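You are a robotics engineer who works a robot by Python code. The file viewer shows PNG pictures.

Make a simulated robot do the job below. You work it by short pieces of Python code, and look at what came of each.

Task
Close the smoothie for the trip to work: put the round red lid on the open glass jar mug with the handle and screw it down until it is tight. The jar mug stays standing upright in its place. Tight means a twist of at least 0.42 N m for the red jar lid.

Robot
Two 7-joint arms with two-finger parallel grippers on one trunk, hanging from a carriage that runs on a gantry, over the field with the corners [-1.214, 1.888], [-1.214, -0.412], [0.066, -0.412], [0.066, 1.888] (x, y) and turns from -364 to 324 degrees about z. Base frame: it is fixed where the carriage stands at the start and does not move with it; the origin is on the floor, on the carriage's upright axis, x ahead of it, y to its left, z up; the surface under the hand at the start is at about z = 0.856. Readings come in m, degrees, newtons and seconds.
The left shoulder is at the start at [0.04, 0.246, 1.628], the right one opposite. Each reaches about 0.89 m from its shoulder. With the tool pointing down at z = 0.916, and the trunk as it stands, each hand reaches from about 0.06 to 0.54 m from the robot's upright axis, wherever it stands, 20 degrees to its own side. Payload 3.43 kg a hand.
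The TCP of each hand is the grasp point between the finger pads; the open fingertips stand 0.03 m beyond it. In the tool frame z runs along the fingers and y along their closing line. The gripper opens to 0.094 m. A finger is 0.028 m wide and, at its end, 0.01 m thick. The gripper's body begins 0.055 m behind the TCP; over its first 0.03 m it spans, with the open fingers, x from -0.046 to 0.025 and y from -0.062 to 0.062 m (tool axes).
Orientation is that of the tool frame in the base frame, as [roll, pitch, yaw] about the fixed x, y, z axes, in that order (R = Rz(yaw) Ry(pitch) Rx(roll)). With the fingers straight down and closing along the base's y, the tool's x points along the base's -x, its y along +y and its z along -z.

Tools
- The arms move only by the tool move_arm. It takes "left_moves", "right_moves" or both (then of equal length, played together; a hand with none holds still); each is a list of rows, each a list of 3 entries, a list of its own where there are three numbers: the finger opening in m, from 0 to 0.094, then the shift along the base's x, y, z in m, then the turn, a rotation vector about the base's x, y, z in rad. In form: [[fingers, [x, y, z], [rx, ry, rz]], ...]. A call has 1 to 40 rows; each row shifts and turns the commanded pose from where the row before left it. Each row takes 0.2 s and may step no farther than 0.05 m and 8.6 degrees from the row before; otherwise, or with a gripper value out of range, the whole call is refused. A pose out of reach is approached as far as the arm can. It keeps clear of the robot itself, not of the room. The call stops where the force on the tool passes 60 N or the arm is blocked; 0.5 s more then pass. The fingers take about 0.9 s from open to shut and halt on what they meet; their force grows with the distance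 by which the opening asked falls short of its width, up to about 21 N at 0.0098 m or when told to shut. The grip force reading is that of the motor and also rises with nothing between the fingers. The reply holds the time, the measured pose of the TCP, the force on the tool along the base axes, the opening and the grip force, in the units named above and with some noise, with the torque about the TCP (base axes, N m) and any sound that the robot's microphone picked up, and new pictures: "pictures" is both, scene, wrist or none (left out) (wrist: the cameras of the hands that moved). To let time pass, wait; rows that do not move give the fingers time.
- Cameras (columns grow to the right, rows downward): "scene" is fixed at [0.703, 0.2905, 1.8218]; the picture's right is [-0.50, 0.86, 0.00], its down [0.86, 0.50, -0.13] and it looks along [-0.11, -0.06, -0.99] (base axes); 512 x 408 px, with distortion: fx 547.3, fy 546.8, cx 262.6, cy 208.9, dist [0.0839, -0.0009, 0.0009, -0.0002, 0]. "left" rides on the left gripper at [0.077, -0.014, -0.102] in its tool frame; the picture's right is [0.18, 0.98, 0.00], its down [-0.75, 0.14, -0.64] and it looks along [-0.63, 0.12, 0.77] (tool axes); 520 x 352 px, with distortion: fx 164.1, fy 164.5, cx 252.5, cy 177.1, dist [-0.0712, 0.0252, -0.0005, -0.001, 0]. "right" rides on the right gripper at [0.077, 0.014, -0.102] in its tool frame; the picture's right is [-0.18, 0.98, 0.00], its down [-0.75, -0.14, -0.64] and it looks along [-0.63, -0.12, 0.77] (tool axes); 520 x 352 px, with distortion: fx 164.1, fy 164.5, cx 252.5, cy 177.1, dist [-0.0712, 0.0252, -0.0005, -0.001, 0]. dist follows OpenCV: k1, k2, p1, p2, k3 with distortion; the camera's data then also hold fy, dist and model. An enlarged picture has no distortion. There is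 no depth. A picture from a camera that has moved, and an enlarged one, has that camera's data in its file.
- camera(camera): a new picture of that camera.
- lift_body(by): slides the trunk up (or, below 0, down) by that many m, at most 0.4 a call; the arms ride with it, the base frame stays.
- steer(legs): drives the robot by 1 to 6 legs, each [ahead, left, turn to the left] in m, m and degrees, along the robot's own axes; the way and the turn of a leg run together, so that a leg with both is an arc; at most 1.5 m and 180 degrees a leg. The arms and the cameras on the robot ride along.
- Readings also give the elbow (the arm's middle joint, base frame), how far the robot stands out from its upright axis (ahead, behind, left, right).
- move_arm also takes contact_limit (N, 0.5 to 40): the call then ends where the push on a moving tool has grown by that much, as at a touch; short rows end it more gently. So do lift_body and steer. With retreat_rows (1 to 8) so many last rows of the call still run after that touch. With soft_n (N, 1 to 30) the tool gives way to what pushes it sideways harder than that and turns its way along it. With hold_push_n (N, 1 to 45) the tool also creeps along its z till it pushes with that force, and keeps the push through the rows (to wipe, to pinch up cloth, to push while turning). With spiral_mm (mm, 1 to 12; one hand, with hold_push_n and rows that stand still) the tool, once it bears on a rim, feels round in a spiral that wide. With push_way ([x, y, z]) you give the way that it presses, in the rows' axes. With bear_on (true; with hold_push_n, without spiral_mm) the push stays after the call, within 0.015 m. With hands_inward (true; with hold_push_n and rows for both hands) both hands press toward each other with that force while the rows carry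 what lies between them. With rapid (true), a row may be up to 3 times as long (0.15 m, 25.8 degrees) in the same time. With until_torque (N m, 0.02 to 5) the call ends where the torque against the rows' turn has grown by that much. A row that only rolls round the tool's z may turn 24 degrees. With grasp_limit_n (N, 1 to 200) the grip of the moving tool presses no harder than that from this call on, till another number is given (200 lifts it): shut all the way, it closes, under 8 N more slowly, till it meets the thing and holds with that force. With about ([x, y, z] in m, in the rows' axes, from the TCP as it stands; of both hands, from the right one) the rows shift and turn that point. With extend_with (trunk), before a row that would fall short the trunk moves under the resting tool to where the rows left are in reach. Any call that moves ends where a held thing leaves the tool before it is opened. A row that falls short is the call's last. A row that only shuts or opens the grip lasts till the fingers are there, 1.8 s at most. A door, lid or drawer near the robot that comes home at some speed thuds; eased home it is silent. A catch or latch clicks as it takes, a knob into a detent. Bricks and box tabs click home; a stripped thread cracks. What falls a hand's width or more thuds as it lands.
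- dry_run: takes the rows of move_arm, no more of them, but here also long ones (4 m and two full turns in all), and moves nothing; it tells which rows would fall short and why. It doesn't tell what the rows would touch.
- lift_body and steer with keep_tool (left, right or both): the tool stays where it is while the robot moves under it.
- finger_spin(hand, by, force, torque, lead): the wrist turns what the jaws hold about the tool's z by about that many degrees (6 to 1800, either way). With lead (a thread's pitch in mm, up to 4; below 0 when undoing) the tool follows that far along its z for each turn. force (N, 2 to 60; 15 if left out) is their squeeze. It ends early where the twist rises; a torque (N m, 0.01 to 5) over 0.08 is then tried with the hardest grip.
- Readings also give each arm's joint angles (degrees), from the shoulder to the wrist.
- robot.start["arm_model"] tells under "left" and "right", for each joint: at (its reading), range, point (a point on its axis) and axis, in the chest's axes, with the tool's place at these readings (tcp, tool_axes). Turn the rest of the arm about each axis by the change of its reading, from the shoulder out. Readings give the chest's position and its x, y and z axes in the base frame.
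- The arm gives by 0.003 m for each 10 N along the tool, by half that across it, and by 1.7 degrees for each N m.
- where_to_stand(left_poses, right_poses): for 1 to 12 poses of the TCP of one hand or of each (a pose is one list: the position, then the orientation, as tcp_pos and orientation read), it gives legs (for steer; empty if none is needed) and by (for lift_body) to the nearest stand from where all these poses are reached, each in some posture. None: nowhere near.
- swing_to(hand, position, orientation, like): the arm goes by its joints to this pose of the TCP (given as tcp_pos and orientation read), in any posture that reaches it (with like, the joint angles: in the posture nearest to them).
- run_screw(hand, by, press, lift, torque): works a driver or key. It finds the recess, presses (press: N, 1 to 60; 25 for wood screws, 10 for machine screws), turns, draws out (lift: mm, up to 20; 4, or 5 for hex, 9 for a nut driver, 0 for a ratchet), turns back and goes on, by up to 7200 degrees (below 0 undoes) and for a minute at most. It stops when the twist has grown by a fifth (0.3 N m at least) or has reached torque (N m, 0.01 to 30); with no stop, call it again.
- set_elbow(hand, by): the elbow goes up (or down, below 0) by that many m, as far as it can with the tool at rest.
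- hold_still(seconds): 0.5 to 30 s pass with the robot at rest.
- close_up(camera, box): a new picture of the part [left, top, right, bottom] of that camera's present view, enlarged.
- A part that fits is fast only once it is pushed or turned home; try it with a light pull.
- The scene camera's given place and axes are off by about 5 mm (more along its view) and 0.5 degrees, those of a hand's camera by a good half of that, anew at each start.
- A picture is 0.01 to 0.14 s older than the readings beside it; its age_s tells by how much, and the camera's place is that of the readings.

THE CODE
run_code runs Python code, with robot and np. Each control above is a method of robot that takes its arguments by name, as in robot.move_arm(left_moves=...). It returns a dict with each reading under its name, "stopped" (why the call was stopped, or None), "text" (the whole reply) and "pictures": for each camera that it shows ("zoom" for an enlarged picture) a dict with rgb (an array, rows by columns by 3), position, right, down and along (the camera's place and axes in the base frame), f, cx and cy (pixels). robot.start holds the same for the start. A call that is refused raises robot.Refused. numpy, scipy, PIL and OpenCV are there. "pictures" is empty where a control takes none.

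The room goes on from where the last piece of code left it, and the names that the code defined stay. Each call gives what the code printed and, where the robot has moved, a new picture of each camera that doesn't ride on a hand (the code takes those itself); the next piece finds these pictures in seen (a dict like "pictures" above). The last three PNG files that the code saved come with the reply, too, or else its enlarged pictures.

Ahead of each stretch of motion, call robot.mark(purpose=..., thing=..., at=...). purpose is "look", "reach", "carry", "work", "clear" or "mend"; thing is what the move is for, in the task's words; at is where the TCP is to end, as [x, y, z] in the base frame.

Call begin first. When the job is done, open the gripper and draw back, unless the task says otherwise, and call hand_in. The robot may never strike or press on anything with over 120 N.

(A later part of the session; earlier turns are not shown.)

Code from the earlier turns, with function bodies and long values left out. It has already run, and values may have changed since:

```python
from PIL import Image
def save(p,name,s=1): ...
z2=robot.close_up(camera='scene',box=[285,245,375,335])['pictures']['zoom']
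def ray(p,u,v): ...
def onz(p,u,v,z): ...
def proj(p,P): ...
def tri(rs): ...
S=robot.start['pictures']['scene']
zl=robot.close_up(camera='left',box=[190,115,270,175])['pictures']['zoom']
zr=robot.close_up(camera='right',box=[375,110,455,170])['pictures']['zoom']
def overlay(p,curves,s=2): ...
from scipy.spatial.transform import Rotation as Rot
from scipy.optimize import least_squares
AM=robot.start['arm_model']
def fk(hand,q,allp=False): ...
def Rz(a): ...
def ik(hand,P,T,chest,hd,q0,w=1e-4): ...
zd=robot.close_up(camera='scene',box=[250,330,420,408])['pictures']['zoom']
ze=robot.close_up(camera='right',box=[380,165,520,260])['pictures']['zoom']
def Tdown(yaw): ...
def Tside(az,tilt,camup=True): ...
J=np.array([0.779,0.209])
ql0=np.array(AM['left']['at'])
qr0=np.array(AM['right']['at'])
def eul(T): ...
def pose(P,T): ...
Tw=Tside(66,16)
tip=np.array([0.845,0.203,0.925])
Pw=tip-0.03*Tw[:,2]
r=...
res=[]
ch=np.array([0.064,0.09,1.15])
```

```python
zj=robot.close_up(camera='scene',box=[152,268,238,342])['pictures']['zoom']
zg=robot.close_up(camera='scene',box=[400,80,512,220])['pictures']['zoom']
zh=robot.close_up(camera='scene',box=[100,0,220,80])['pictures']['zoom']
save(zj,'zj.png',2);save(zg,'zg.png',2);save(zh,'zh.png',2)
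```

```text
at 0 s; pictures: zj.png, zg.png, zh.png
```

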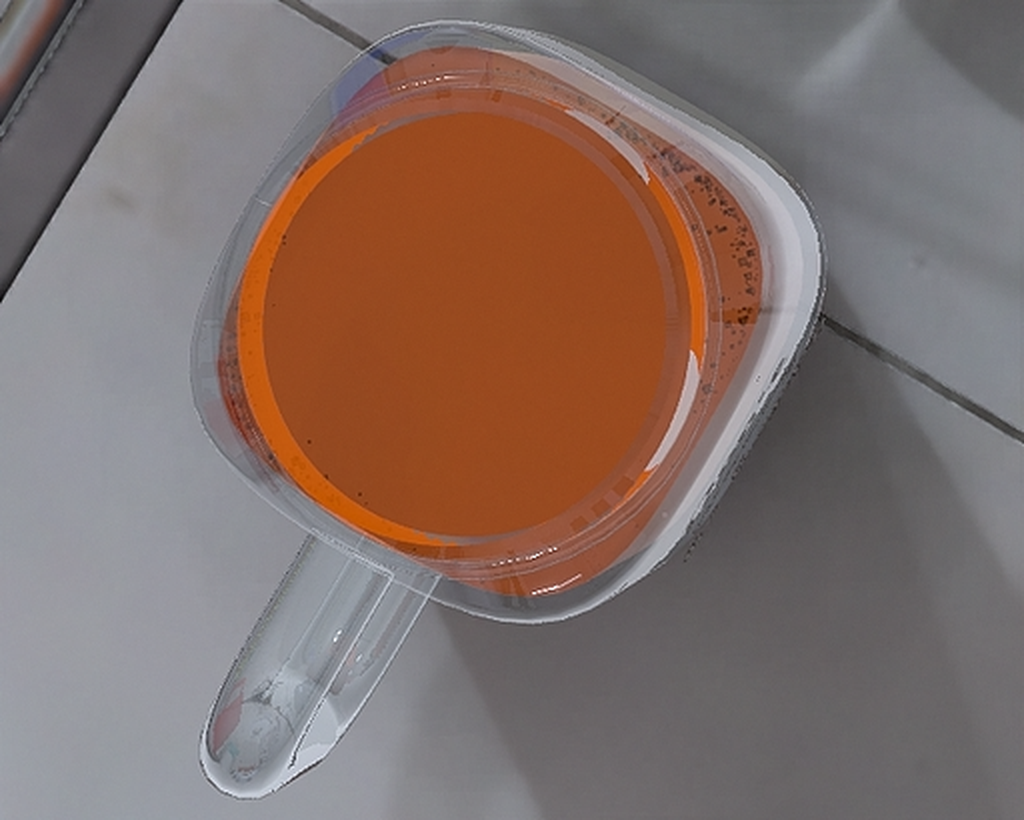

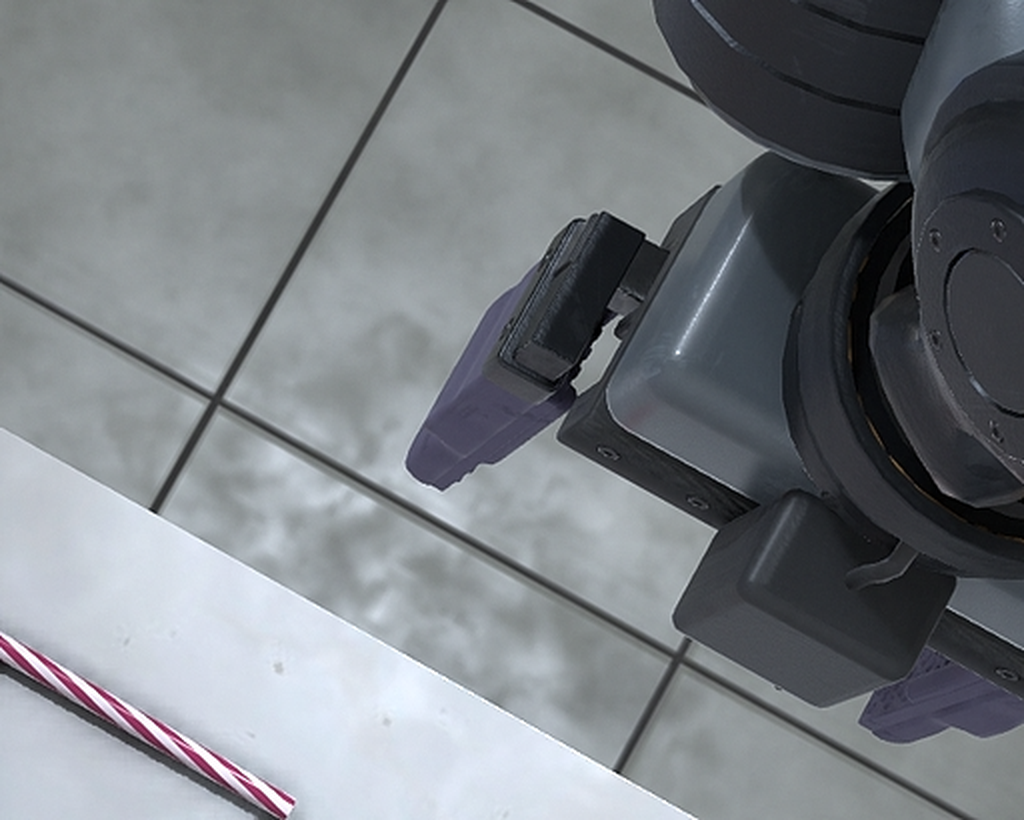

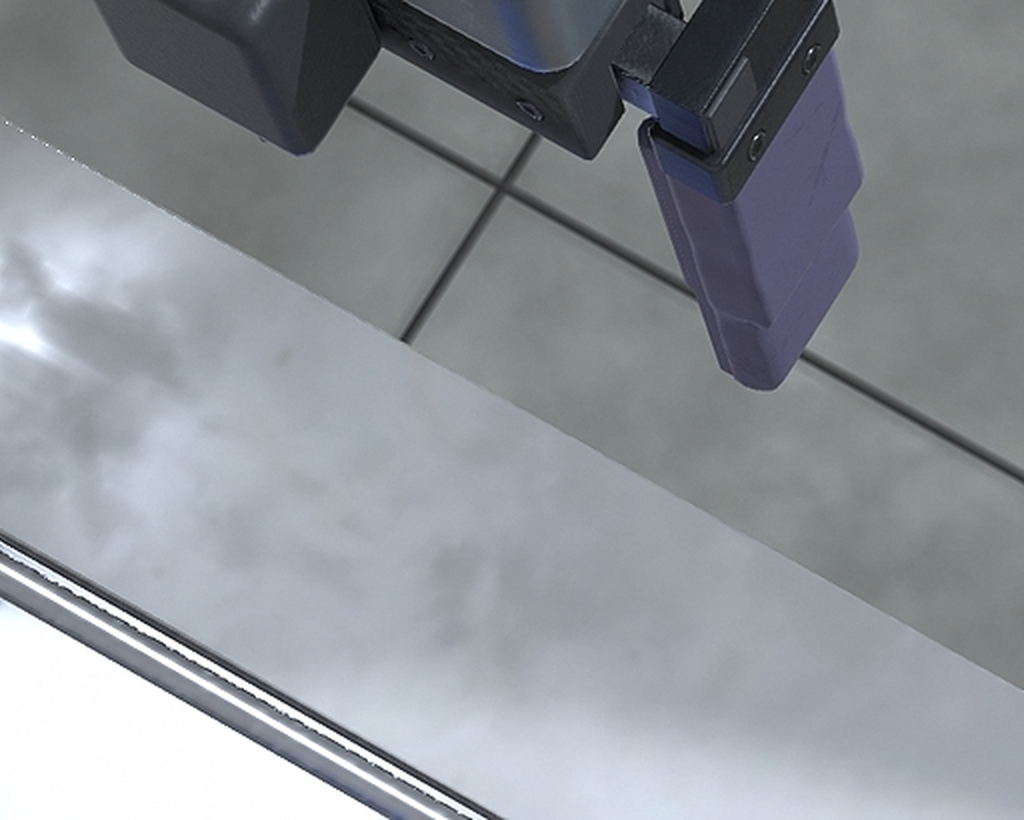

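```python
Tg=Tside(60,22);Pg=np.array([*J,0.941])-0.015*Tg[:,2]
Lp=[pose([0.649,0.39,0.89],Tdown(190)),pose([*J,1.04],Tdown(190)),pose([*J,0.99],Tdown(190)),pose([*J,0.99],Tdown(30))]
r=robot.where_to_stand(left_poses=Lp,right_poses=[pose(Pg,Tg)]*4)
print(r['text'])
res=[]
for hd in (-15,-12,-9,-6,-3):
  for cy in (0.13,0.16,0.19,0.22,0.25,0.28):
    for cz in (1.15,1.2,1.23,1.27):
        ch=np.array([0.064,cy,cz]);R=Rz(hd)
        sl=ch+R@np.array([.04,.2462,0]);sr=ch+R@np.array([.04,-.2462,0])
        dl=np.linalg.norm(np.array([*J,1.21])-sl);dr=np.linalg.norm(Pg-0.19*Tg[:,2]-sr)
        res.append((max(dl,dr),hd,cy,cz,dl,dr))
for cz in (1.15,1.2,1.23,1.27):
    for x in sorted([x for x in res if x[3]==cz])[:3]:print(np.round(x,3))
rng=np.random.default_rng(0)
def iks(hand,P,T,ch,hd,n=25):
    rg=np.array(AM[hand]['range']);out=[]
    for i in range(n):
        q,e=ik(hand,P,T,ch,hd,rng.uniform(rg[:,0],rg[:,1]))
        if e<1e-3:out.append(q)
    return out
ch=np.array([0.064,0.19,1.23]);hd=-7
for nm,h,P,T in [('g','right',Pg,Tg),('pre','right',Pg-0.09*Tg[:,2]+[0,0,0.01],Tg),('lid','left',[0.649,0.39,0.89],Tdown(190)),('lid up','left',[0.68,0.35,1.0],Tdown(190)),('over','left',[*J,1.04],Tdown(190)),('on','left',[*J,1.0],Tdown(190))]:
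    print(nm)
    for q in sorted(iks(h,P,T,ch,hd),key=lambda q:q[2])[::2]:print('  ',np.round(q),Rz(hd)@fk(h,q,True)[2][3]+ch)
```

```text
legs: None
by: None
[ 0.659 -9.     0.13   1.15   0.659  0.654]
[  0.659 -12.      0.16    1.15    0.654   0.659]
[  0.662 -15.      0.22    1.15    0.66    0.662]
[ 0.664 -9.     0.16   1.2    0.664  0.659]
[ 0.666 -9.     0.13   1.2    0.656  0.666]
[  0.666 -12.      0.19    1.2     0.66    0.666]
[ 0.668 -9.     0.16   1.23   0.664  0.668]
[ 0.67  -6.     0.13   1.23   0.67   0.662]
[  0.671 -12.      0.22    1.23    0.671   0.671]
[ 0.676 -6.     0.13   1.27   0.672  0.676]
[ 0.676 -9.     0.19   1.27   0.676  0.676]
[ 0.68 -6.    0.16  1.27  0.68  0.67]
g
   [  89.    2. -144.   49.   30.   15.  -62.] [ 0.4109 -0.0916  1.1978]
   [  88.    3. -141.   50.   28.   16.  -65.] [ 0.4102 -0.0962  1.1955]
   [  77.   11. -102.   53.   -5.   21. -101.] [ 0.3949 -0.1329  1.1452]
   [  66.    9.  -73.   50.  -28.   16. -127.] [ 0.3823 -0.1234  1.1018]
   [  62.    7.  -59.   47.  -38.   11. -139.] [ 0.3771 -0.1093  1.0843]
   [  54.   -4.  -22.   38.  -54.  -10. -169.] [ 0.3669 -0.0613  1.0574]
   [ 51. -13.   8.  37. -56. -33. 169.] [ 0.3572 -0.0199  1.046 ]
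pre
   [ 100.   17. -143.   73.   28.   13.  -71.] [ 0.3911 -0.1773  1.2633]
   [  78.   29.  -95.   75.  -13.   17. -106.] [ 0.3602 -0.2296  1.1618]
   [  53.   18.  -41.   68.  -51.   -0. -140.] [ 0.3374 -0.1751  1.0488]
lid
   [ 111.   27. -142.   86.  -49.   21.  165.] [0.4469 0.5301 1.3165]
   [ 85.  38. -96.  78. -81.  -2. 147.] [0.4393 0.5766 1.2034]
   [ 85.  38. -96.  78. -81.  -2. 147.] [0.4393 0.5766 1.2034]
lid up
   [ 112.   26. -124.   76.  -71.   25.  156.] [0.447  0.5149 1.3315]
   [ 105.   28. -110.   73.  -81.   16.  151.] [0.4529 0.5251 1.2987]
over
   [  71.  -12.  -10.   35.   21. -108.   11.] [0.4458 0.3174 1.154 ]
   [  70.  -11.   -6.   38.    6. -108.   24.] [0.4453 0.3218 1.146 ]
   [ 87. -16.  -3.   5.  44. -93. -11.] [0.4452 0.2936 1.2454]
   [  81.   -8.    6.   16.  -44. -100.   68.] [0.4623 0.3436 1.2102]
on
   [  70.  -12.  -11.   31.   29. -103.    4.] [0.4421 0.3121 1.1472]
   [  68.  -11.   -9.   35.   17. -104.   15.] [0.4408 0.319  1.1342]
   [  67.  -11.   -5.   37.    2. -105.   28.] [0.4408 0.3241 1.1285]
   [  67.  -11.   -3.   37.   -4. -105.   32.] [0.4414 0.3256 1.1288]
   [ 75.  -9.   4.  22. -40. -99.  64.] [0.4573 0.341  1.1734]
at 0 s; pictures: scene
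```

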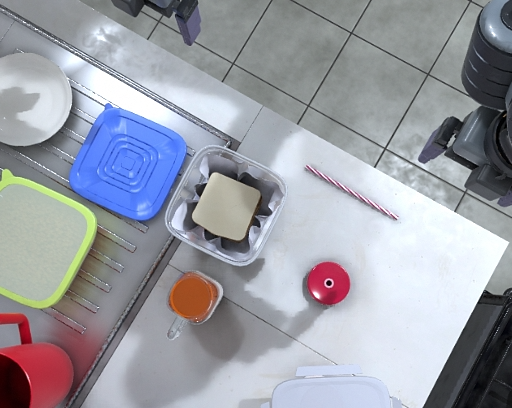

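```python
import time
def wts(L,R,nm):
    kw={}
    if L:kw['left_poses']=L
    if R:kw['right_poses']=R
    t=time.time();r=robot.where_to_stand(**kw);print(nm,r['text'].replace('\n',' ; '),round(time.time()-t,1))
wts([Lp[2]],None,'left on')
wts(Lp,None,'left all')
wts(None,[pose(Pg,Tg)],'right grip')
wts([Lp[2]],[pose(Pg,Tg)],'both')
wts([Lp[2]],[pose(Pg-0.06*Tg[:,2],Tg)],'both, right back')
d=np.array([-0.06,0,0])
wts([pose(np.array([*J,0.99])+d,Tdown(190))],[pose(Pg+d,Tg)],'both nearer')
```

```text
left on legs: [[0.0633, 0.0, 0.0], [0.0, 0.0, -30.0]] ; by: -0.4 0.1
left all legs: [[0.0633, 0.0, 0.0], [0.0, 0.0, -30.0]] ; by: -0.4 0.1
right grip legs: [[0.0633, 0.0, 0.0], [0.0, 0.0, 30.0]] ; by: -0.4 0.1
both legs: None ; by: None 0.1
both, right back legs: [[0.0633, 0.075, 0.0], [0.0, 0.0, -15.0]] ; by: -0.5 0.1
both nearer legs: [[0.0633, 0.075, 0.0]] ; by: -0.5 0.1
at 0 s; pictures: scene
```

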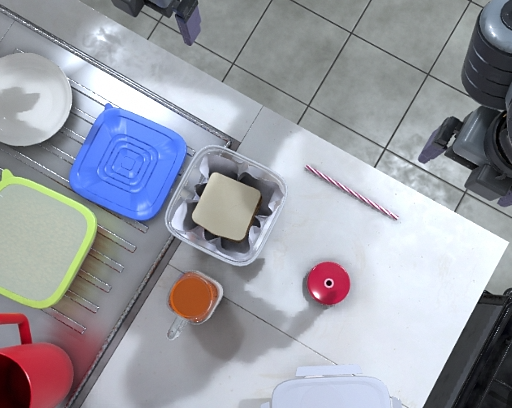

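```python
st=robot.start
def cur(r,h):return np.array(r[h+'_tcp_pos']),Rot.from_euler('xyz',r[h+'_orientation'],degrees=True).as_matrix()
def row(g,P0,T0,P1,T1):return [float(g),[float(v) for v in np.array(P1)-P0],[float(v) for v in Rot.from_matrix(T1@T0.T).as_rotvec()]]
PL,TL=cur(st,'left');PR,TR=cur(st,'right')
sh=np.array([0.04,0.247,1.6286]);w=PL+[0,0,.19]-sh;u=w/np.linalg.norm(w)
for D in (0.66,0.68,0.69,0.70):
    print(D,robot.dry_run(left_moves=[row(.094,PL,TL,sh+u*D-[0,0,.19],TL)])['text'])
d=np.array([0.45,0.17,1.15])-np.array([*J,0.99])
r=robot.dry_run(left_moves=[row(.072,PL,TL,np.array([*J,1.06])+d,Tdown(190)),[.072,[0,0,-0.06],[0,0,0]],[.072,[0,0,0],[0,0,-1.5]],[.072,[0,0,0],[0,0,-1.2]]],right_moves=[row(.085,PR,TR,Pg+d,Tg)]+[[.085,[0,0,0],[0,0,0]]]*3)
print(r['text'],r.keys())
```

```text
0.66 every row is in reach
0.68 every row is in reach
0.69 every row is in reach
0.7 every row is in reach
left hand would fall short: row 1, 2, 3 (row 1: the arm would meet the robot's body; short by 0.26 m and 9.0 degrees; another posture of the arm reaches the last pose; with extend_with the robot looks for a place from which the rows are in reach)
right hand would fall short: row 1, 2, 3, 4 (row 1: the arm would meet the robot's body; short by 0.167 m and 126.0 degrees; another posture of the arm reaches the last pose; with extend_with the robot looks for a place from which the rows are in reach) dict_keys(['stopped', 'text', 'left hand would fall short', 'right hand would fall short', 'pictures'])
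at 0 s; pictures: scene
```

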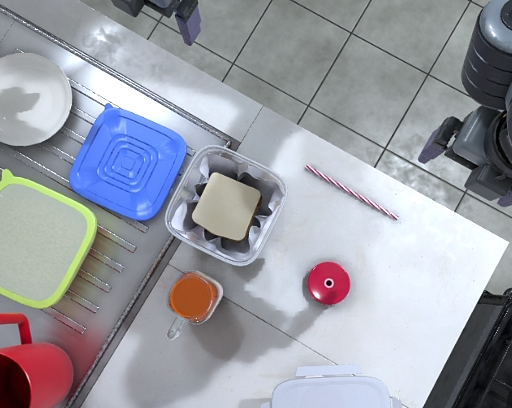

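```python
ch0=np.array(st['chest position'])
def emu(P,T,ch,hd):
    R=Rz(hd).T;return R@(np.array(P)-ch)+ch0,R@T
def seq(P,T,wps):
    rows=[]
    for g,P1,T1 in wps:
        if P1 is None:P1,T1=P,T
        rows.append(row(g,P,T,P1,T1));P,T=np.array(P1),T1
    return rows
def test(ch,hd,az=60,tilt=22,back=0.015,zg=0.941,zl=1.0,yaws=(190,150,110,70,30)):
    Tg=Tside(az,tilt);Pg=np.array([*J,zg])-back*Tg[:,2]
    E=lambda P,T:emu(P,T,ch,hd)
    Rw=[(.094,*E([0.62,0.0,0.95],Tside(az+40,60))),(.094,*E(Pg-0.09*Tg[:,2],Tg)),(.085,*E(Pg,Tg))]
    Lw=[(.094,None,None),(.094,None,None),(.072,*E([0.649,0.39,0.89],Tdown(190))),(.072,*E([0.755,0.32,1.04],Tdown(190))),(.072,*E([*J,1.04],Tdown(190)))]+[(.072,*E([*J,zl],Tdown(y))) for y in yaws]
    Rw+=[(.085,None,None)]*(len(Lw)-len(Rw))
    print(robot.dry_run(left_moves=seq(PL,TL,Lw),right_moves=seq(PR,TR,Rw))['text'])
test(np.array([0.064,0.13,1.28]),-6)
test(np.array([0.064,0.13,1.28]),-6,back=0.03)
test(np.array([0.064,0.13,1.28]),-6,back=0.06)
```

```text
left hand would fall short: row 3, 4, 5, 6, 7, 8 (row 3: the arm would meet the robot's body; short by 0.144 m and 16.0 degrees; another posture of the arm reaches the last pose; with extend_with the robot looks for a place from which the rows are in reach)
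right hand would fall short: row 1, 2, 3, 4, 5, 6, 7, 8, 9, 10 (row 1: the arm would meet the robot's body; short by 0.068 m and 27.0 degrees; another posture of the arm reaches the last pose; with extend_with the robot looks for a place from which the rows are in reach)
left hand would fall short: row 3, 4, 5, 6, 7, 8 (row 3: the arm would meet the robot's body; short by 0.144 m and 16.0 degrees; another posture of the arm reaches the last pose; with extend_with the robot looks for a place from which the rows are in reach)
right hand would fall short: row 1, 2, 3, 4, 5, 6, 7, 8, 9, 10 (row 1: the arm would meet the robot's body; short by 0.068 m and 27.0 degrees; another posture of the arm reaches the last pose; with extend_with the robot looks for a place from which the rows are in reach)
left hand would fall short: row 3, 4, 5, 6, 7, 8 (row 3: the arm would meet the robot's body; short by 0.144 m and 16.0 degrees; another posture of the arm reaches the last pose; with extend_with the robot looks for a place from which the rows are in reach)
right hand would fall short: row 1, 2, 3, 4, 5, 6, 7, 8, 9, 10 (row 1: the arm would meet the robot's body; short by 0.068 m and 27.0 degrees; another posture of the arm reaches the last pose; with extend_with the robot looks for a place from which the rows are in reach)
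at 0 s; pictures: scene
```

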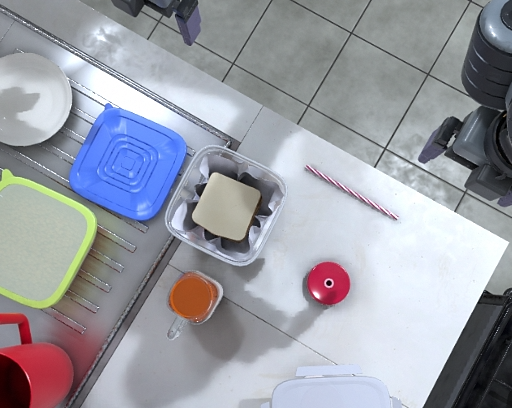

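```python
ch=np.array([0.064,0.13,1.28]);hd=-6
E=lambda P,T:emu(P,T,ch,hd)
def dr(L=None,R=None,nm=''):
    kw={}
    if L:kw['left_moves']=seq(PL,TL,L)
    if R:kw['right_moves']=seq(PR,TR,R)
    print(nm,'::',robot.dry_run(**kw)['text'][:260])
dr(L=[(.09,*E([0.649,0.39,0.89],Tdown(190)))],nm='lid')
dr(L=[(.09,*E([0.649,0.39,0.84],Tdown(190)))],nm='lid low')
dr(L=[(.09,*E([0.649,0.39,0.84],Tdown(174)))],nm='lid low 174')
dr(L=[(.09,*E([0.649,0.39,0.80],Tdown(190)))]+[(.09,*E([0.649,0.39,z],Tdown(190))) for z in (0.82,0.84,0.86,0.88,0.9,0.92)],nm='lid heights')
dr(L=[(.09,*E([0.72,0.39,0.89],Tdown(190))),(.09,*E([*J,1.0],Tdown(190))),(.09,*E([*J,1.04],Tdown(190)))],nm='jar')
dr(R=[(.09,*E(Pg-0.09*Tg[:,2],Tg)),(.09,*E(Pg,Tg))],nm='right')
dr(R=[(.09,*E([0.6,-0.1,0.95],Tg)),(.09,*E(Pg-0.09*Tg[:,2],Tg)),(.09,*E(Pg,Tg))],nm='right2')
```

```text
lid :: left hand would fall short: row 1 (row 1: the arm would meet the robot's body; short by 0.144 m and 16.0 degrees; another posture of the arm reaches the last pose; with extend_with the robot looks for a place from which the rows are in reach)
lid low :: left hand would fall short: row 1 (row 1: the arm would meet the robot's body; short by 0.136 m and 15.0 degrees; another posture of the arm reaches the last pose; with extend_with the robot looks for a place from which the rows are in reach)
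lid low 174 :: left hand would fall short: row 1 (row 1: the arm would meet the robot's body; short by 0.092 m and 0.0 degrees; another posture of the arm reaches the last pose; with extend_with the robot looks for a place from which the rows are in reach)
lid heights :: left hand would fall short: row 1, 2, 3, 4, 5, 6, 7 (row 1: the arm would meet the robot's body; short by 0.111 m and 12.0 degrees; another posture of the arm reaches the last pose; with extend_with the robot looks for a place from which the rows are in reach)
jar :: left hand would fall short: row 1, 2, 3 (row 1: the arm would meet the robot's body; short by 0.186 m and 15.0 degrees; another posture of the arm reaches the last pose; with extend_with the robot looks for a place from which the rows are in reach)
right :: right hand would fall short: row 1, 2 (row 1: the arm would meet the robot's body; short by 0.275 m and 122.0 degrees; another posture of the arm reaches the last pose; with extend_with the robot looks for a place from which the rows are in reach)
right2 :: right hand would fall short: row 1, 2, 3 (row 1: the arm would meet the robot's body; short by 0.221 m and 114.0 degrees; another posture of the arm reaches the last pose; with extend_with the robot looks for a place from which the rows are in reach)
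at 0 s; pictures: scene
```

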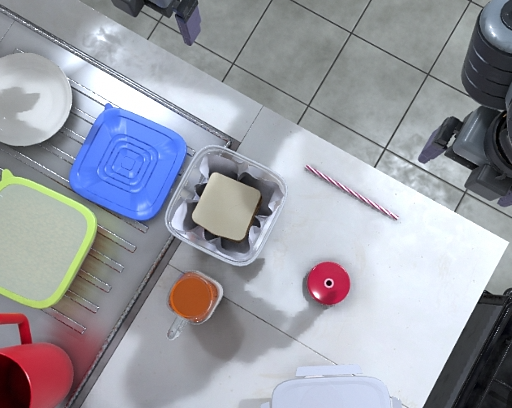

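```python
hd=-7.5;chA=np.array([0.065,0.145,1.37]);chB=np.array([0.065,0.145,1.26])
EA=lambda P,T:emu(P,T,chA,hd);EB=lambda P,T:emu(P,T,chB,hd)
LID=np.array([0.649,0.39])
Lw=[(.09,*EA([*LID,0.96],Tdown(120))),(.09,*EA([*LID,0.89],Tdown(120))),(.07,*EA([*LID,0.95],Tdown(120))),(.07,*EA([0.73,0.29,1.05],Tdown(120))),(.07,*EA([*J,1.09],Tdown(120))),(.07,*EB([*J,1.04],Tdown(120)))]+[(.07,*EB([*J,1.0],Tdown(y))) for y in (120,60,0,-20)]
dr(L=Lw,nm='left')
Ppre=Pg-0.09*np.array([np.cos(np.radians(60)),np.sin(np.radians(60)),0])+[0,0,0.045]
qpre,e=ik('right',Ppre,Tg,chB,hd,np.array([60,22,-60,72,-38,8,-128.]));print(qpre,e)
Rw=[]
for s in np.linspace(0,1,9)[1:]:
    p,t=fk('right',qr0+(qpre-qr0)*s);Rw.append((.094,p+ch0,t));print(p+ch0,t[:,2])
dr(R=Rw+[(.085,*EB(Pg,Tg))],nm='right')
for back in (0.015,0.03,0.05):
    Pg_=np.array([*J,0.941])-back*Tg[:,2]
    L2=[(.09,PL+(Lw[0][1]-PL)*s,Rot.from_rotvec(s*Rot.from_matrix(Lw[0][2]@TL.T).as_rotvec()).as_matrix()@TL) for s in np.linspace(0,1,9)[1:]]+Lw[1:]
    R2=Rw+[(.085,*EB(Pg_,Tg))];R2+=[(.085,None,None)]*(len(L2)-len(R2))
    dr(L=L2,R=R2,nm='both %g'%back)
```

```text
left :: every row is in reach
[  58.4922   19.0511  -62.0573   68.397   -35.2945    6.6128 -130.1564] 9.624093697051562e-09
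[0.531  0.0001 1.1656] [ 0.2768  0.0211 -0.9607]
[0.5878 0.0162 1.1971] [ 0.4976  0.0979 -0.8619]
[0.6301 0.036  1.2322] [ 0.6422  0.2188 -0.7347]
[0.6574 0.0555 1.2661] [ 0.7043  0.3658 -0.6083]
[0.6711 0.0708 1.2959] [ 0.6905  0.5188 -0.504 ]
[0.6739 0.0783 1.3206] [ 0.6153  0.6593 -0.4322]
[0.669  0.0754 1.3411] [ 0.4972  0.774  -0.3921]
[0.6593 0.0613 1.3602] [ 0.3548  0.8566 -0.3746]
right :: every row is in reach
both 0.015 :: every row is in reach
both 0.03 :: every row is in reach
both 0.05 :: every row is in reach
at 0 s; pictures: scene
```

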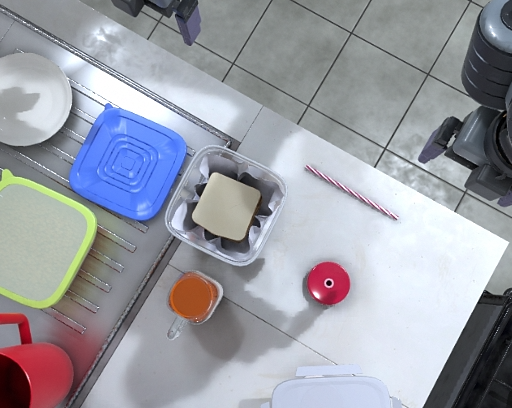

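```python
x0,y0,h0=st['robot x, y, heading']
th=hd-h0
v=Rz(-th/2-h0)@np.array([0.0655-x0,0.145-y0,0])
robot.mark(purpose='reach',thing='round red lid',at=[0.649,0.39,0.89])
r=robot.steer(legs=[[float(v[0]),float(v[1]),float(th)]])
print(r['text'])
views=[]
def look(h):
    rr=robot.camera(camera=h);return rr['pictures'][h]
def zoom(h,P,half=45,p=None):
    p=p or (S if h=='scene' else look(h))
    u,v=proj(p,P)[0];H,W=p['rgb'].shape[:2]
    hv=half*H/W
    u=np.clip(u,half,W-half);v=np.clip(v,hv,H-hv)
    return robot.close_up(camera=h,box=[int(u-half),int(v-hv),int(u+half),int(v+hv)])['pictures']['zoom']
l1=look('left');r1=look('right')
zl1=zoom('left',[*LID,0.874],p=l1);zr1=zoom('right',[*LID,0.874],p=r1)
Image.fromarray(np.vstack([l1['rgb'],r1['rgb']])).resize((1040,1408),Image.LANCZOS).save('h.png')
Image.fromarray(np.hstack([zl1['rgb'],zr1['rgb']])).save('z.png')
rd1=r
```

```text
t: 1.6
left_tcp_pos: [0.583, 0.5149, 1.1997]
left_orientation: [180.0, 0.0, 172.5]
left_force: [0.1, -0.5, -0.2]
left_moment: [0.0, -0.02, -0.01]
left_grip_width: 0.094
left_gripper_force: 0.0
left_joint angles: [12.7, 15.8, 6.2, 90.7, 43.0, -110.7, -50.9]
left_elbow: [0.2491, 0.4655, 1.3194]
right_tcp_pos: [0.5215, 0.0718, 1.1425]
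right_orientation: [-180.0, 0.0, 172.5]
right_force: [-0.4, 0.4, 0.0]
right_moment: [-0.02, 0.0, 0.0]
right_grip_width: 0.0941
right_gripper_force: 0.1
right_joint angles: [14.3, -7.2, -30.2, 82.4, 7.3, -98.4, 23.7]
right_elbow: [0.1822, -0.0619, 1.3107]
trunk travel left (down, up): [-0.781, 0.0]
robot x, y, heading: [0.0629, 0.1427, -7.7]
stands out: [0.521, 0.094, 0.497, 0.31]
chest position: [0.0636, 0.1429, 1.6283]
chest axes: [[0.9914, -0.1307, 0.0], [0.1307, 0.9914, 0.0001], [0.0, -0.0001, 1.0]]
at 2 s; pictures: scene, h.png, z.png
```

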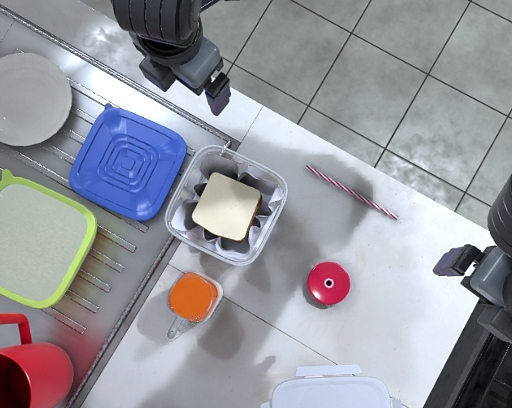

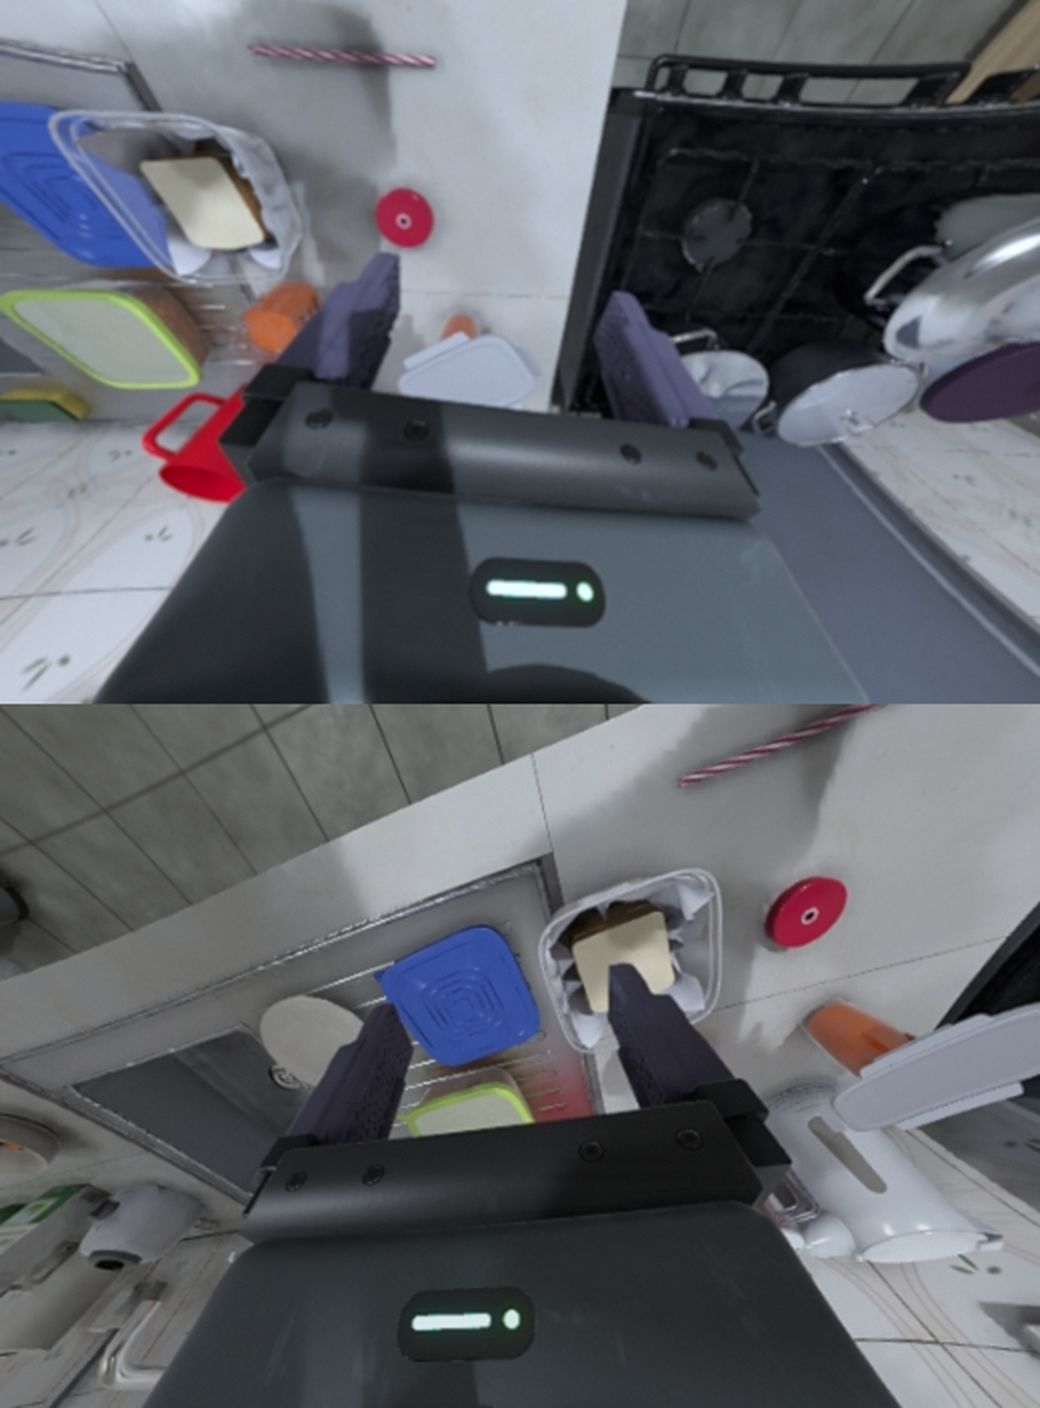

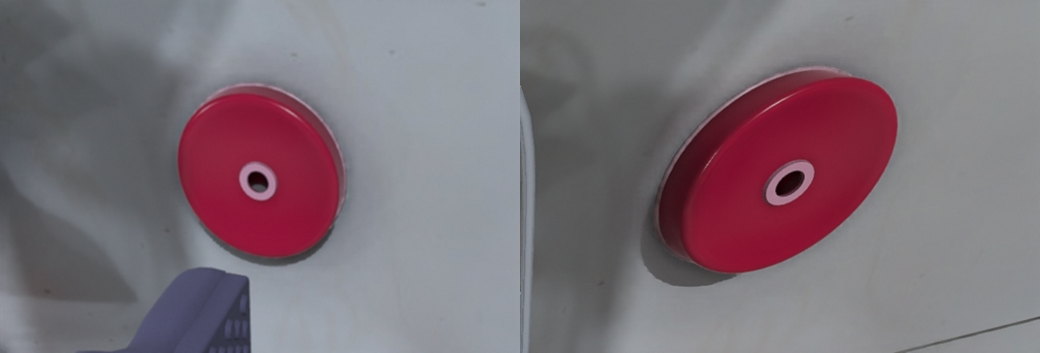

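```python
lidobs=[('scene',z2,251,174),('left',zl,236,200.5),('right',zr,279.5,186),('left',zl1,258,181.3),('right',zr1,270.3,182.7)]
print(tri([ray(p,u,v) for _,p,u,v in lidobs]))
print(tri([ray(p,u,v) for _,p,u,v in lidobs[1:]]))
zj1=zoom('left',[*J,0.93],p=l1)
def circ(c,r,z,n=60):
    a=np.linspace(0,2*np.pi,n,endpoint=False);return np.c_[c[0]+r*np.cos(a),c[1]+r*np.sin(a),np.full(n,z)]
save(zj1,'zj1.png',2)
cs=[(circ(onz(zj,451/2,325/2,z),0.033,z),c) for z,c in ((0.96,(255,0,0)),(0.98,(0,255,0)),(1.0,(0,0,255)))]
Image.fromarray(overlay(zj1,cs)).save('o.png')
# further still views for calibration
zs_l1=zoom('left',[0.49,0.36,0.86],60,p=l1);zs_s=zoom('scene',[0.49,0.36,0.86],60)
zf_l1=zoom('left',[0.8,0.46,0.99],50,p=l1);zf_r1=zoom('right',[0.8,0.46,0.99],65,p=r1)
zb_l1=zoom('left',[0.64,0.18,0.93],75,p=l1);zb_r1=zoom('right',[0.64,0.18,0.93],75,p=r1)
zgr1=zoom('scene',rd1['right_tcp_pos'],60)
```

```text
(array([0.6484, 0.3885, 0.8764]), [np.float64(0.0029463543168382765), np.float64(0.0022239505435384284), np.float64(0.0012460997851248793), np.float64(0.0025070001084479903), np.float64(0.001102182569448516)])
(array([0.6473, 0.3874, 0.8776]), [np.float64(0.0017147130767949292), np.float64(0.0015329059502264032), np.float64(0.001367067491936052), np.float64(0.0015368390738254324)])
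at 2 s; pictures: zj1.png, o.png
```

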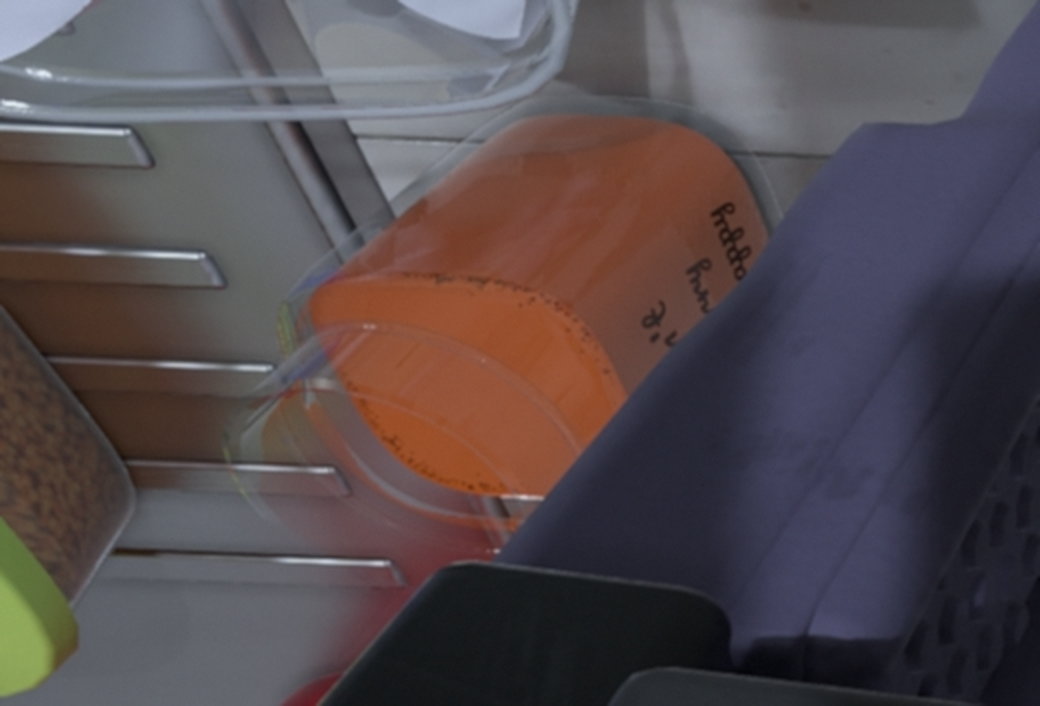

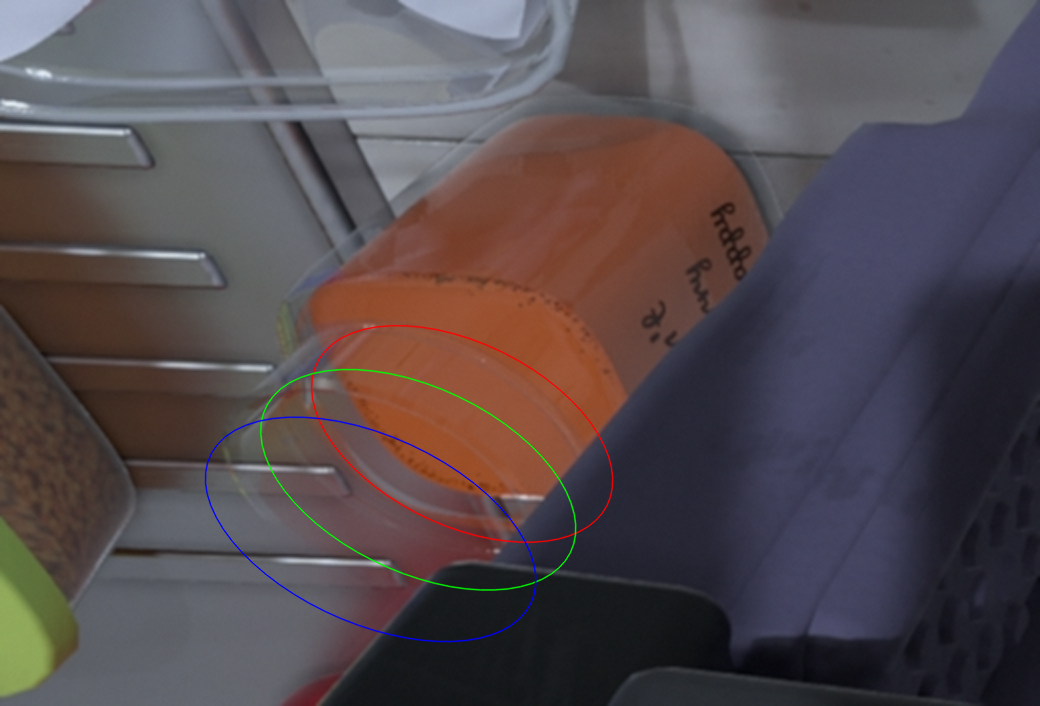

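```python
from scipy.spatial.transform import Slerp
def rows_from(P0,T0,path):
    rows=[];P,T=np.array(P0),T0
    for g,P1,T1 in path:
        rows.append(row(g,P,T,P1,T1));P,T=np.array(P1),T1
    return rows
def lerp(P0,T0,P1,T1,s):
    return np.array(P0)+(np.array(P1)-P0)*s,Rot.from_rotvec(s*Rot.from_matrix(T1@T0.T).as_rotvec()).as_matrix()@T0
def ease(n,k=2):
    v=np.minimum(np.minimum(np.arange(1,n+1),np.arange(n,0,-1))/(k+1.),1.);return np.cumsum(v)/v.sum()
def mx(rows):return max(np.linalg.norm(r[1]) for r in rows),max(np.degrees(np.linalg.norm(r[2])) for r in rows)
LID=np.array([0.648,0.388]);J=np.array([0.777,0.207])
chN=np.array(rd1['chest position']);hd=-7.5;Rc=Rz(hd)
chB=np.array([chN[0],chN[1],1.26])
Tg=Tside(60,22);Pg=np.array([*J,0.941])-0.015*Tg[:,2]
Ppre=Pg-0.08*np.array([np.cos(np.radians(60)),np.sin(np.radians(60)),0])+[0,0,0.04]
qpre,e=ik('right',Ppre,Tg,chB,hd,qpre);print(qpre,e,Ppre)
PL,TL=cur(rd1,'left');PR,TR=cur(rd1,'right')
n=30;ss=ease(n)
p0,t0=fk('right',qr0);off=PR-(Rc@p0+chN)
pr=[];pl=[]
for s in ss:
    p,t=fk('right',qr0+(qpre-qr0)*s);pr.append((.094,Rc@p+chN+off*(1-s),Rc@t))
    pl.append((.094,*lerp(PL,TL,[*LID,0.96+0.258],Tdown(120),s)))
RL=rows_from(PL,TL,pl);RR=rows_from(PR,TR,pr);print(mx(RL),mx(RR))
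d=robot.dry_run(left_moves=RL,right_moves=RR);print(d['text'])
if d['text'].startswith('every') and mx(RR)[1]<8.6:
    robot.mark(purpose='reach',thing='round red lid (left hand) and glass jar mug (right hand)',at=[0.648,0.388,0.96])
    r=robot.move_arm(left_moves=RL,right_moves=RR);print(r['text']);rd2=r
    l2=look('left');r2=look('right')
    Image.fromarray(np.vstack([l2['rgb'],r2['rgb']])).resize((1040,1408),Image.LANCZOS).save('h.png')
```

```text
[  59.1618   17.533   -63.5017   66.2344  -34.1067    7.2448 -130.1602] 6.669240496896966e-09 [0.73   0.1257 0.9866]
(np.float64(0.0051338586951766825), np.float64(1.8750000000000127)) (np.float64(0.020837274195153313), np.float64(9.240525314870531))
every row is in reach
at 2 s; pictures: scene
```

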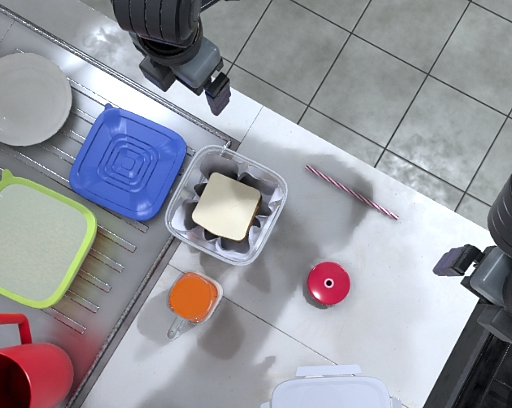

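```python
n=33;ss=ease(n)
pr=[];pl=[]
for s in ss:
    p,t=fk('right',qr0+(qpre-qr0)*s);pr.append((.094,Rc@p+chN+off*(1-s),Rc@t))
    pl.append((.094,*lerp(PL,TL,[*LID,0.96+0.258],Tdown(120),s)))
RL=rows_from(PL,TL,pl);RR=rows_from(PR,TR,pr);print(mx(RL),mx(RR))
d=robot.dry_run(left_moves=RL,right_moves=RR);print(d['text'])
if d['text'].startswith('every') and mx(RR)[1]<8.6:
    robot.mark(purpose='reach',thing='round red lid (left hand) and glass jar mug (right hand)',at=[0.648,0.388,0.96])
    r=robot.move_arm(left_moves=RL,right_moves=RR);print(r['text']);rd2=r
    l2=look('left');r2=look('right')
    Image.fromarray(np.vstack([l2['rgb'],r2['rgb']])).resize((1040,1408),Image.LANCZOS).save('h.png')
```

```text
(np.float64(0.004637033660159615), np.float64(1.6935483870967882)) (np.float64(0.018860078964796065), np.float64(8.346546111650461))
every row is in reach
t: 8.6
left_tcp_pos: [0.6477, 0.3861, 1.2163]
left_orientation: [-180.0, 0.3, 120.2]
left_force: [-0.4, -0.5, -0.4]
left_moment: [0.04, 0.01, 0.02]
left_grip_width: 0.094
left_gripper_force: 0.0
left_joint angles: [22.8, 6.7, -0.7, 84.3, 21.8, -108.3, -74.9]
left_elbow: [0.2986, 0.4002, 1.3304]
right_tcp_pos: [0.7298, 0.1254, 1.3544]
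right_orientation: [-179.4, -68.1, 59.4]
right_force: [0.4, -0.2, 1.6]
right_moment: [0.02, 0.01, 0.02]
right_grip_width: 0.0941
right_gripper_force: 0.0
right_joint angles: [75.4, 20.8, -96.9, 69.1, -9.3, 14.9, -105.4]
right_elbow: [0.3718, -0.2362, 1.5421]
left joints allow a turn about the tool's z of: [150.0, -40.0]
right joints allow a turn about the tool's z of: [360.0, -100.0]
trunk travel left (down, up): [-0.781, 0.0]
robot x, y, heading: [0.0631, 0.1432, -7.7]
stands out: [0.729, 0.094, 0.394, 0.413]
chest position: [0.0638, 0.1434, 1.6283]
chest axes: [[0.9914, -0.1309, 0.0], [0.1309, 0.9914, -0.0001], [0.0, 0.0001, 1.0]]
at 9 s; pictures: scene, h.png
```

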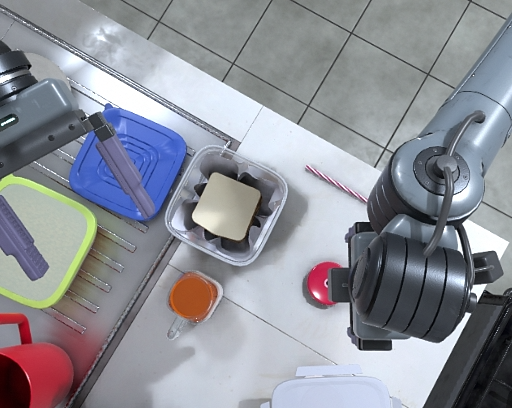

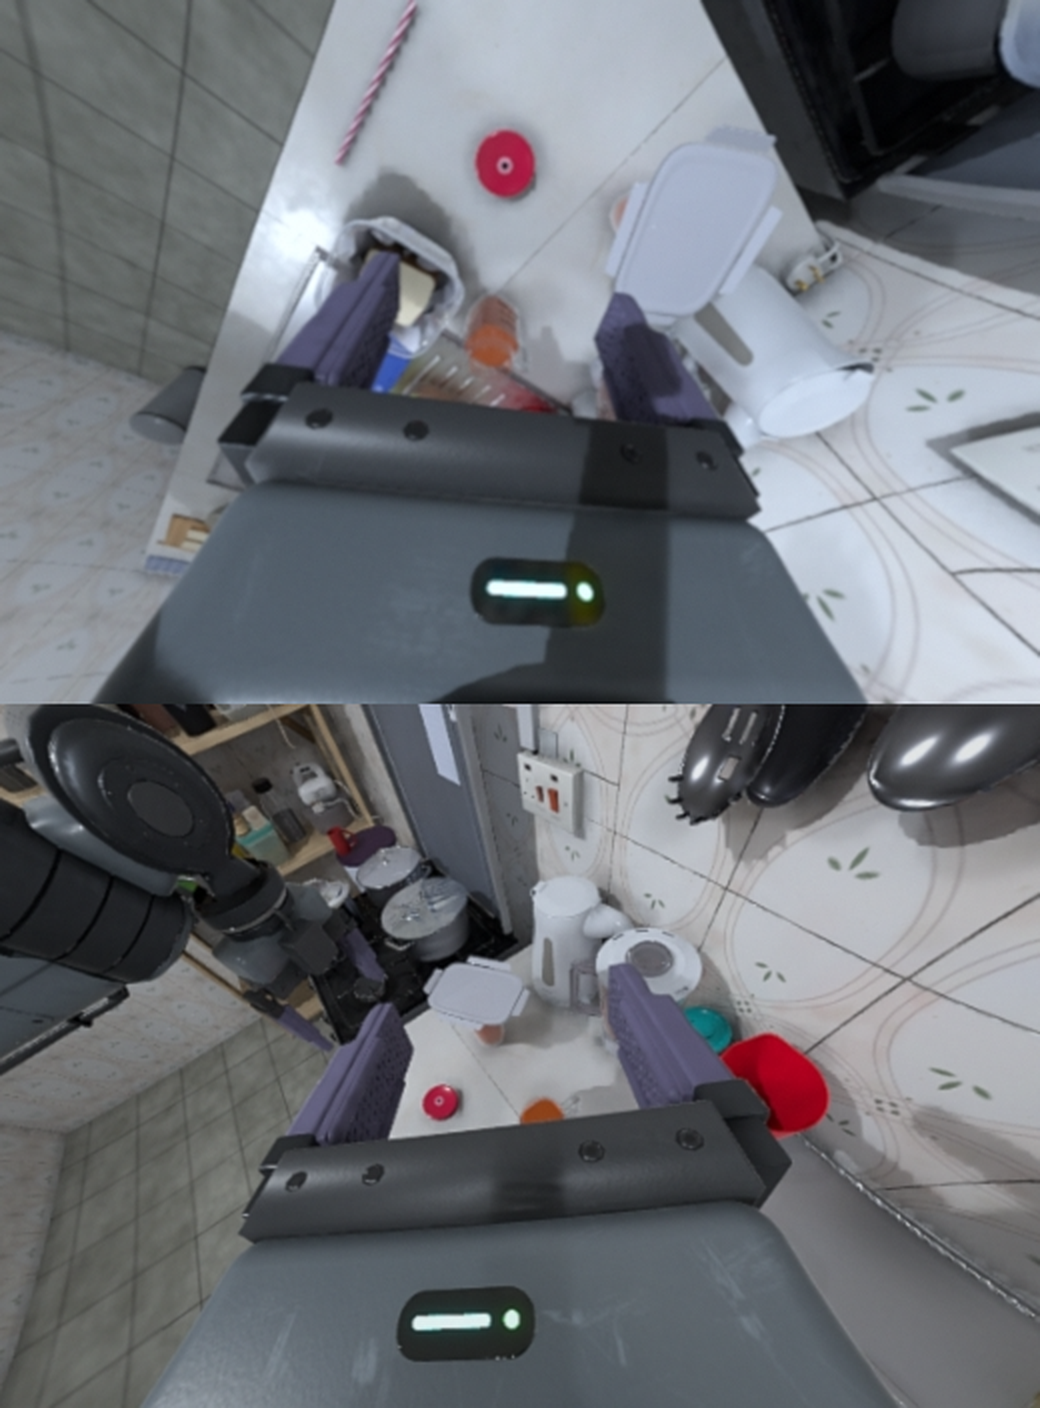

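```python
zl2=zoom('left',[*LID,0.876],p=l2);zr2=zoom('right',[*LID,0.876],p=r2)
zj2=zoom('left',[*J,0.94],p=l2)
zf_l2=zoom('left',[0.8,0.46,0.99],75,p=l2);zf_r2=zoom('right',[0.8,0.46,0.99],45,p=r2)
zgr2=robot.close_up(camera='scene',box=[0,100,230,290])['pictures']['zoom']
zgl2=zoom('right',rd2['left_tcp_pos'],60,p=r2)
robot.mark(purpose='reach',thing='round red lid',at=[0.648,0.388,0.96])
r=robot.lift_body(by=-0.256);print(r['text']);rd3=r
l3=look('left');r3=look('right')
zl3=zoom('left',[*LID,0.876],60,p=l3);zr3=zoom('right',[*LID,0.876],p=r3)
zj3=zoom('right',[*J,0.95],80,p=r3)
Image.fromarray(np.vstack([l3['rgb'],r3['rgb']])).resize((1040,1408),Image.LANCZOS).save('h.png')
Image.fromarray(np.vstack([np.hstack([zl2['rgb'],zr2['rgb']]),np.hstack([zl3['rgb'],zr3['rgb']])])).save('z.png')
Image.fromarray(np.vstack([zj2['rgb'],zj3['rgb']])).resize((1040,1408),Image.LANCZOS).save('j.png')
```

```text
t: 12.3
left_tcp_pos: [0.6493, 0.3875, 0.9616]
left_orientation: [-180.0, 0.2, 120.4]
left_force: [0.3, -0.1, -0.4]
left_moment: [0.01, 0.0, -0.01]
left_grip_width: 0.094
left_gripper_force: 0.0
left_joint angles: [22.9, 7.3, -1.7, 84.1, 24.5, -108.5, -76.7]
left_elbow: [0.2995, 0.4012, 1.072]
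right_tcp_pos: [0.7305, 0.1273, 1.1004]
right_orientation: [179.6, -67.9, 60.4]
right_force: [-0.1, 0.2, -0.5]
right_moment: [0.01, -0.02, 0.04]
right_grip_width: 0.0941
right_gripper_force: 0.1
right_joint angles: [75.8, 20.8, -97.3, 69.4, -9.1, 14.4, -105.3]
right_elbow: [0.3755, -0.2388, 1.2883]
trunk travel left (down, up): [-0.525, 0.256]
robot x, y, heading: [0.0631, 0.1432, -7.7]
stands out: [0.729, 0.094, 0.394, 0.413]
chest position: [0.0635, 0.1428, 1.3723]
chest axes: [[0.9914, -0.1309, 0.0], [0.1309, 0.9914, 0.0], [0.0, 0.0, 1.0]]
at 12 s; pictures: scene, h.png, z.png, j.png
```

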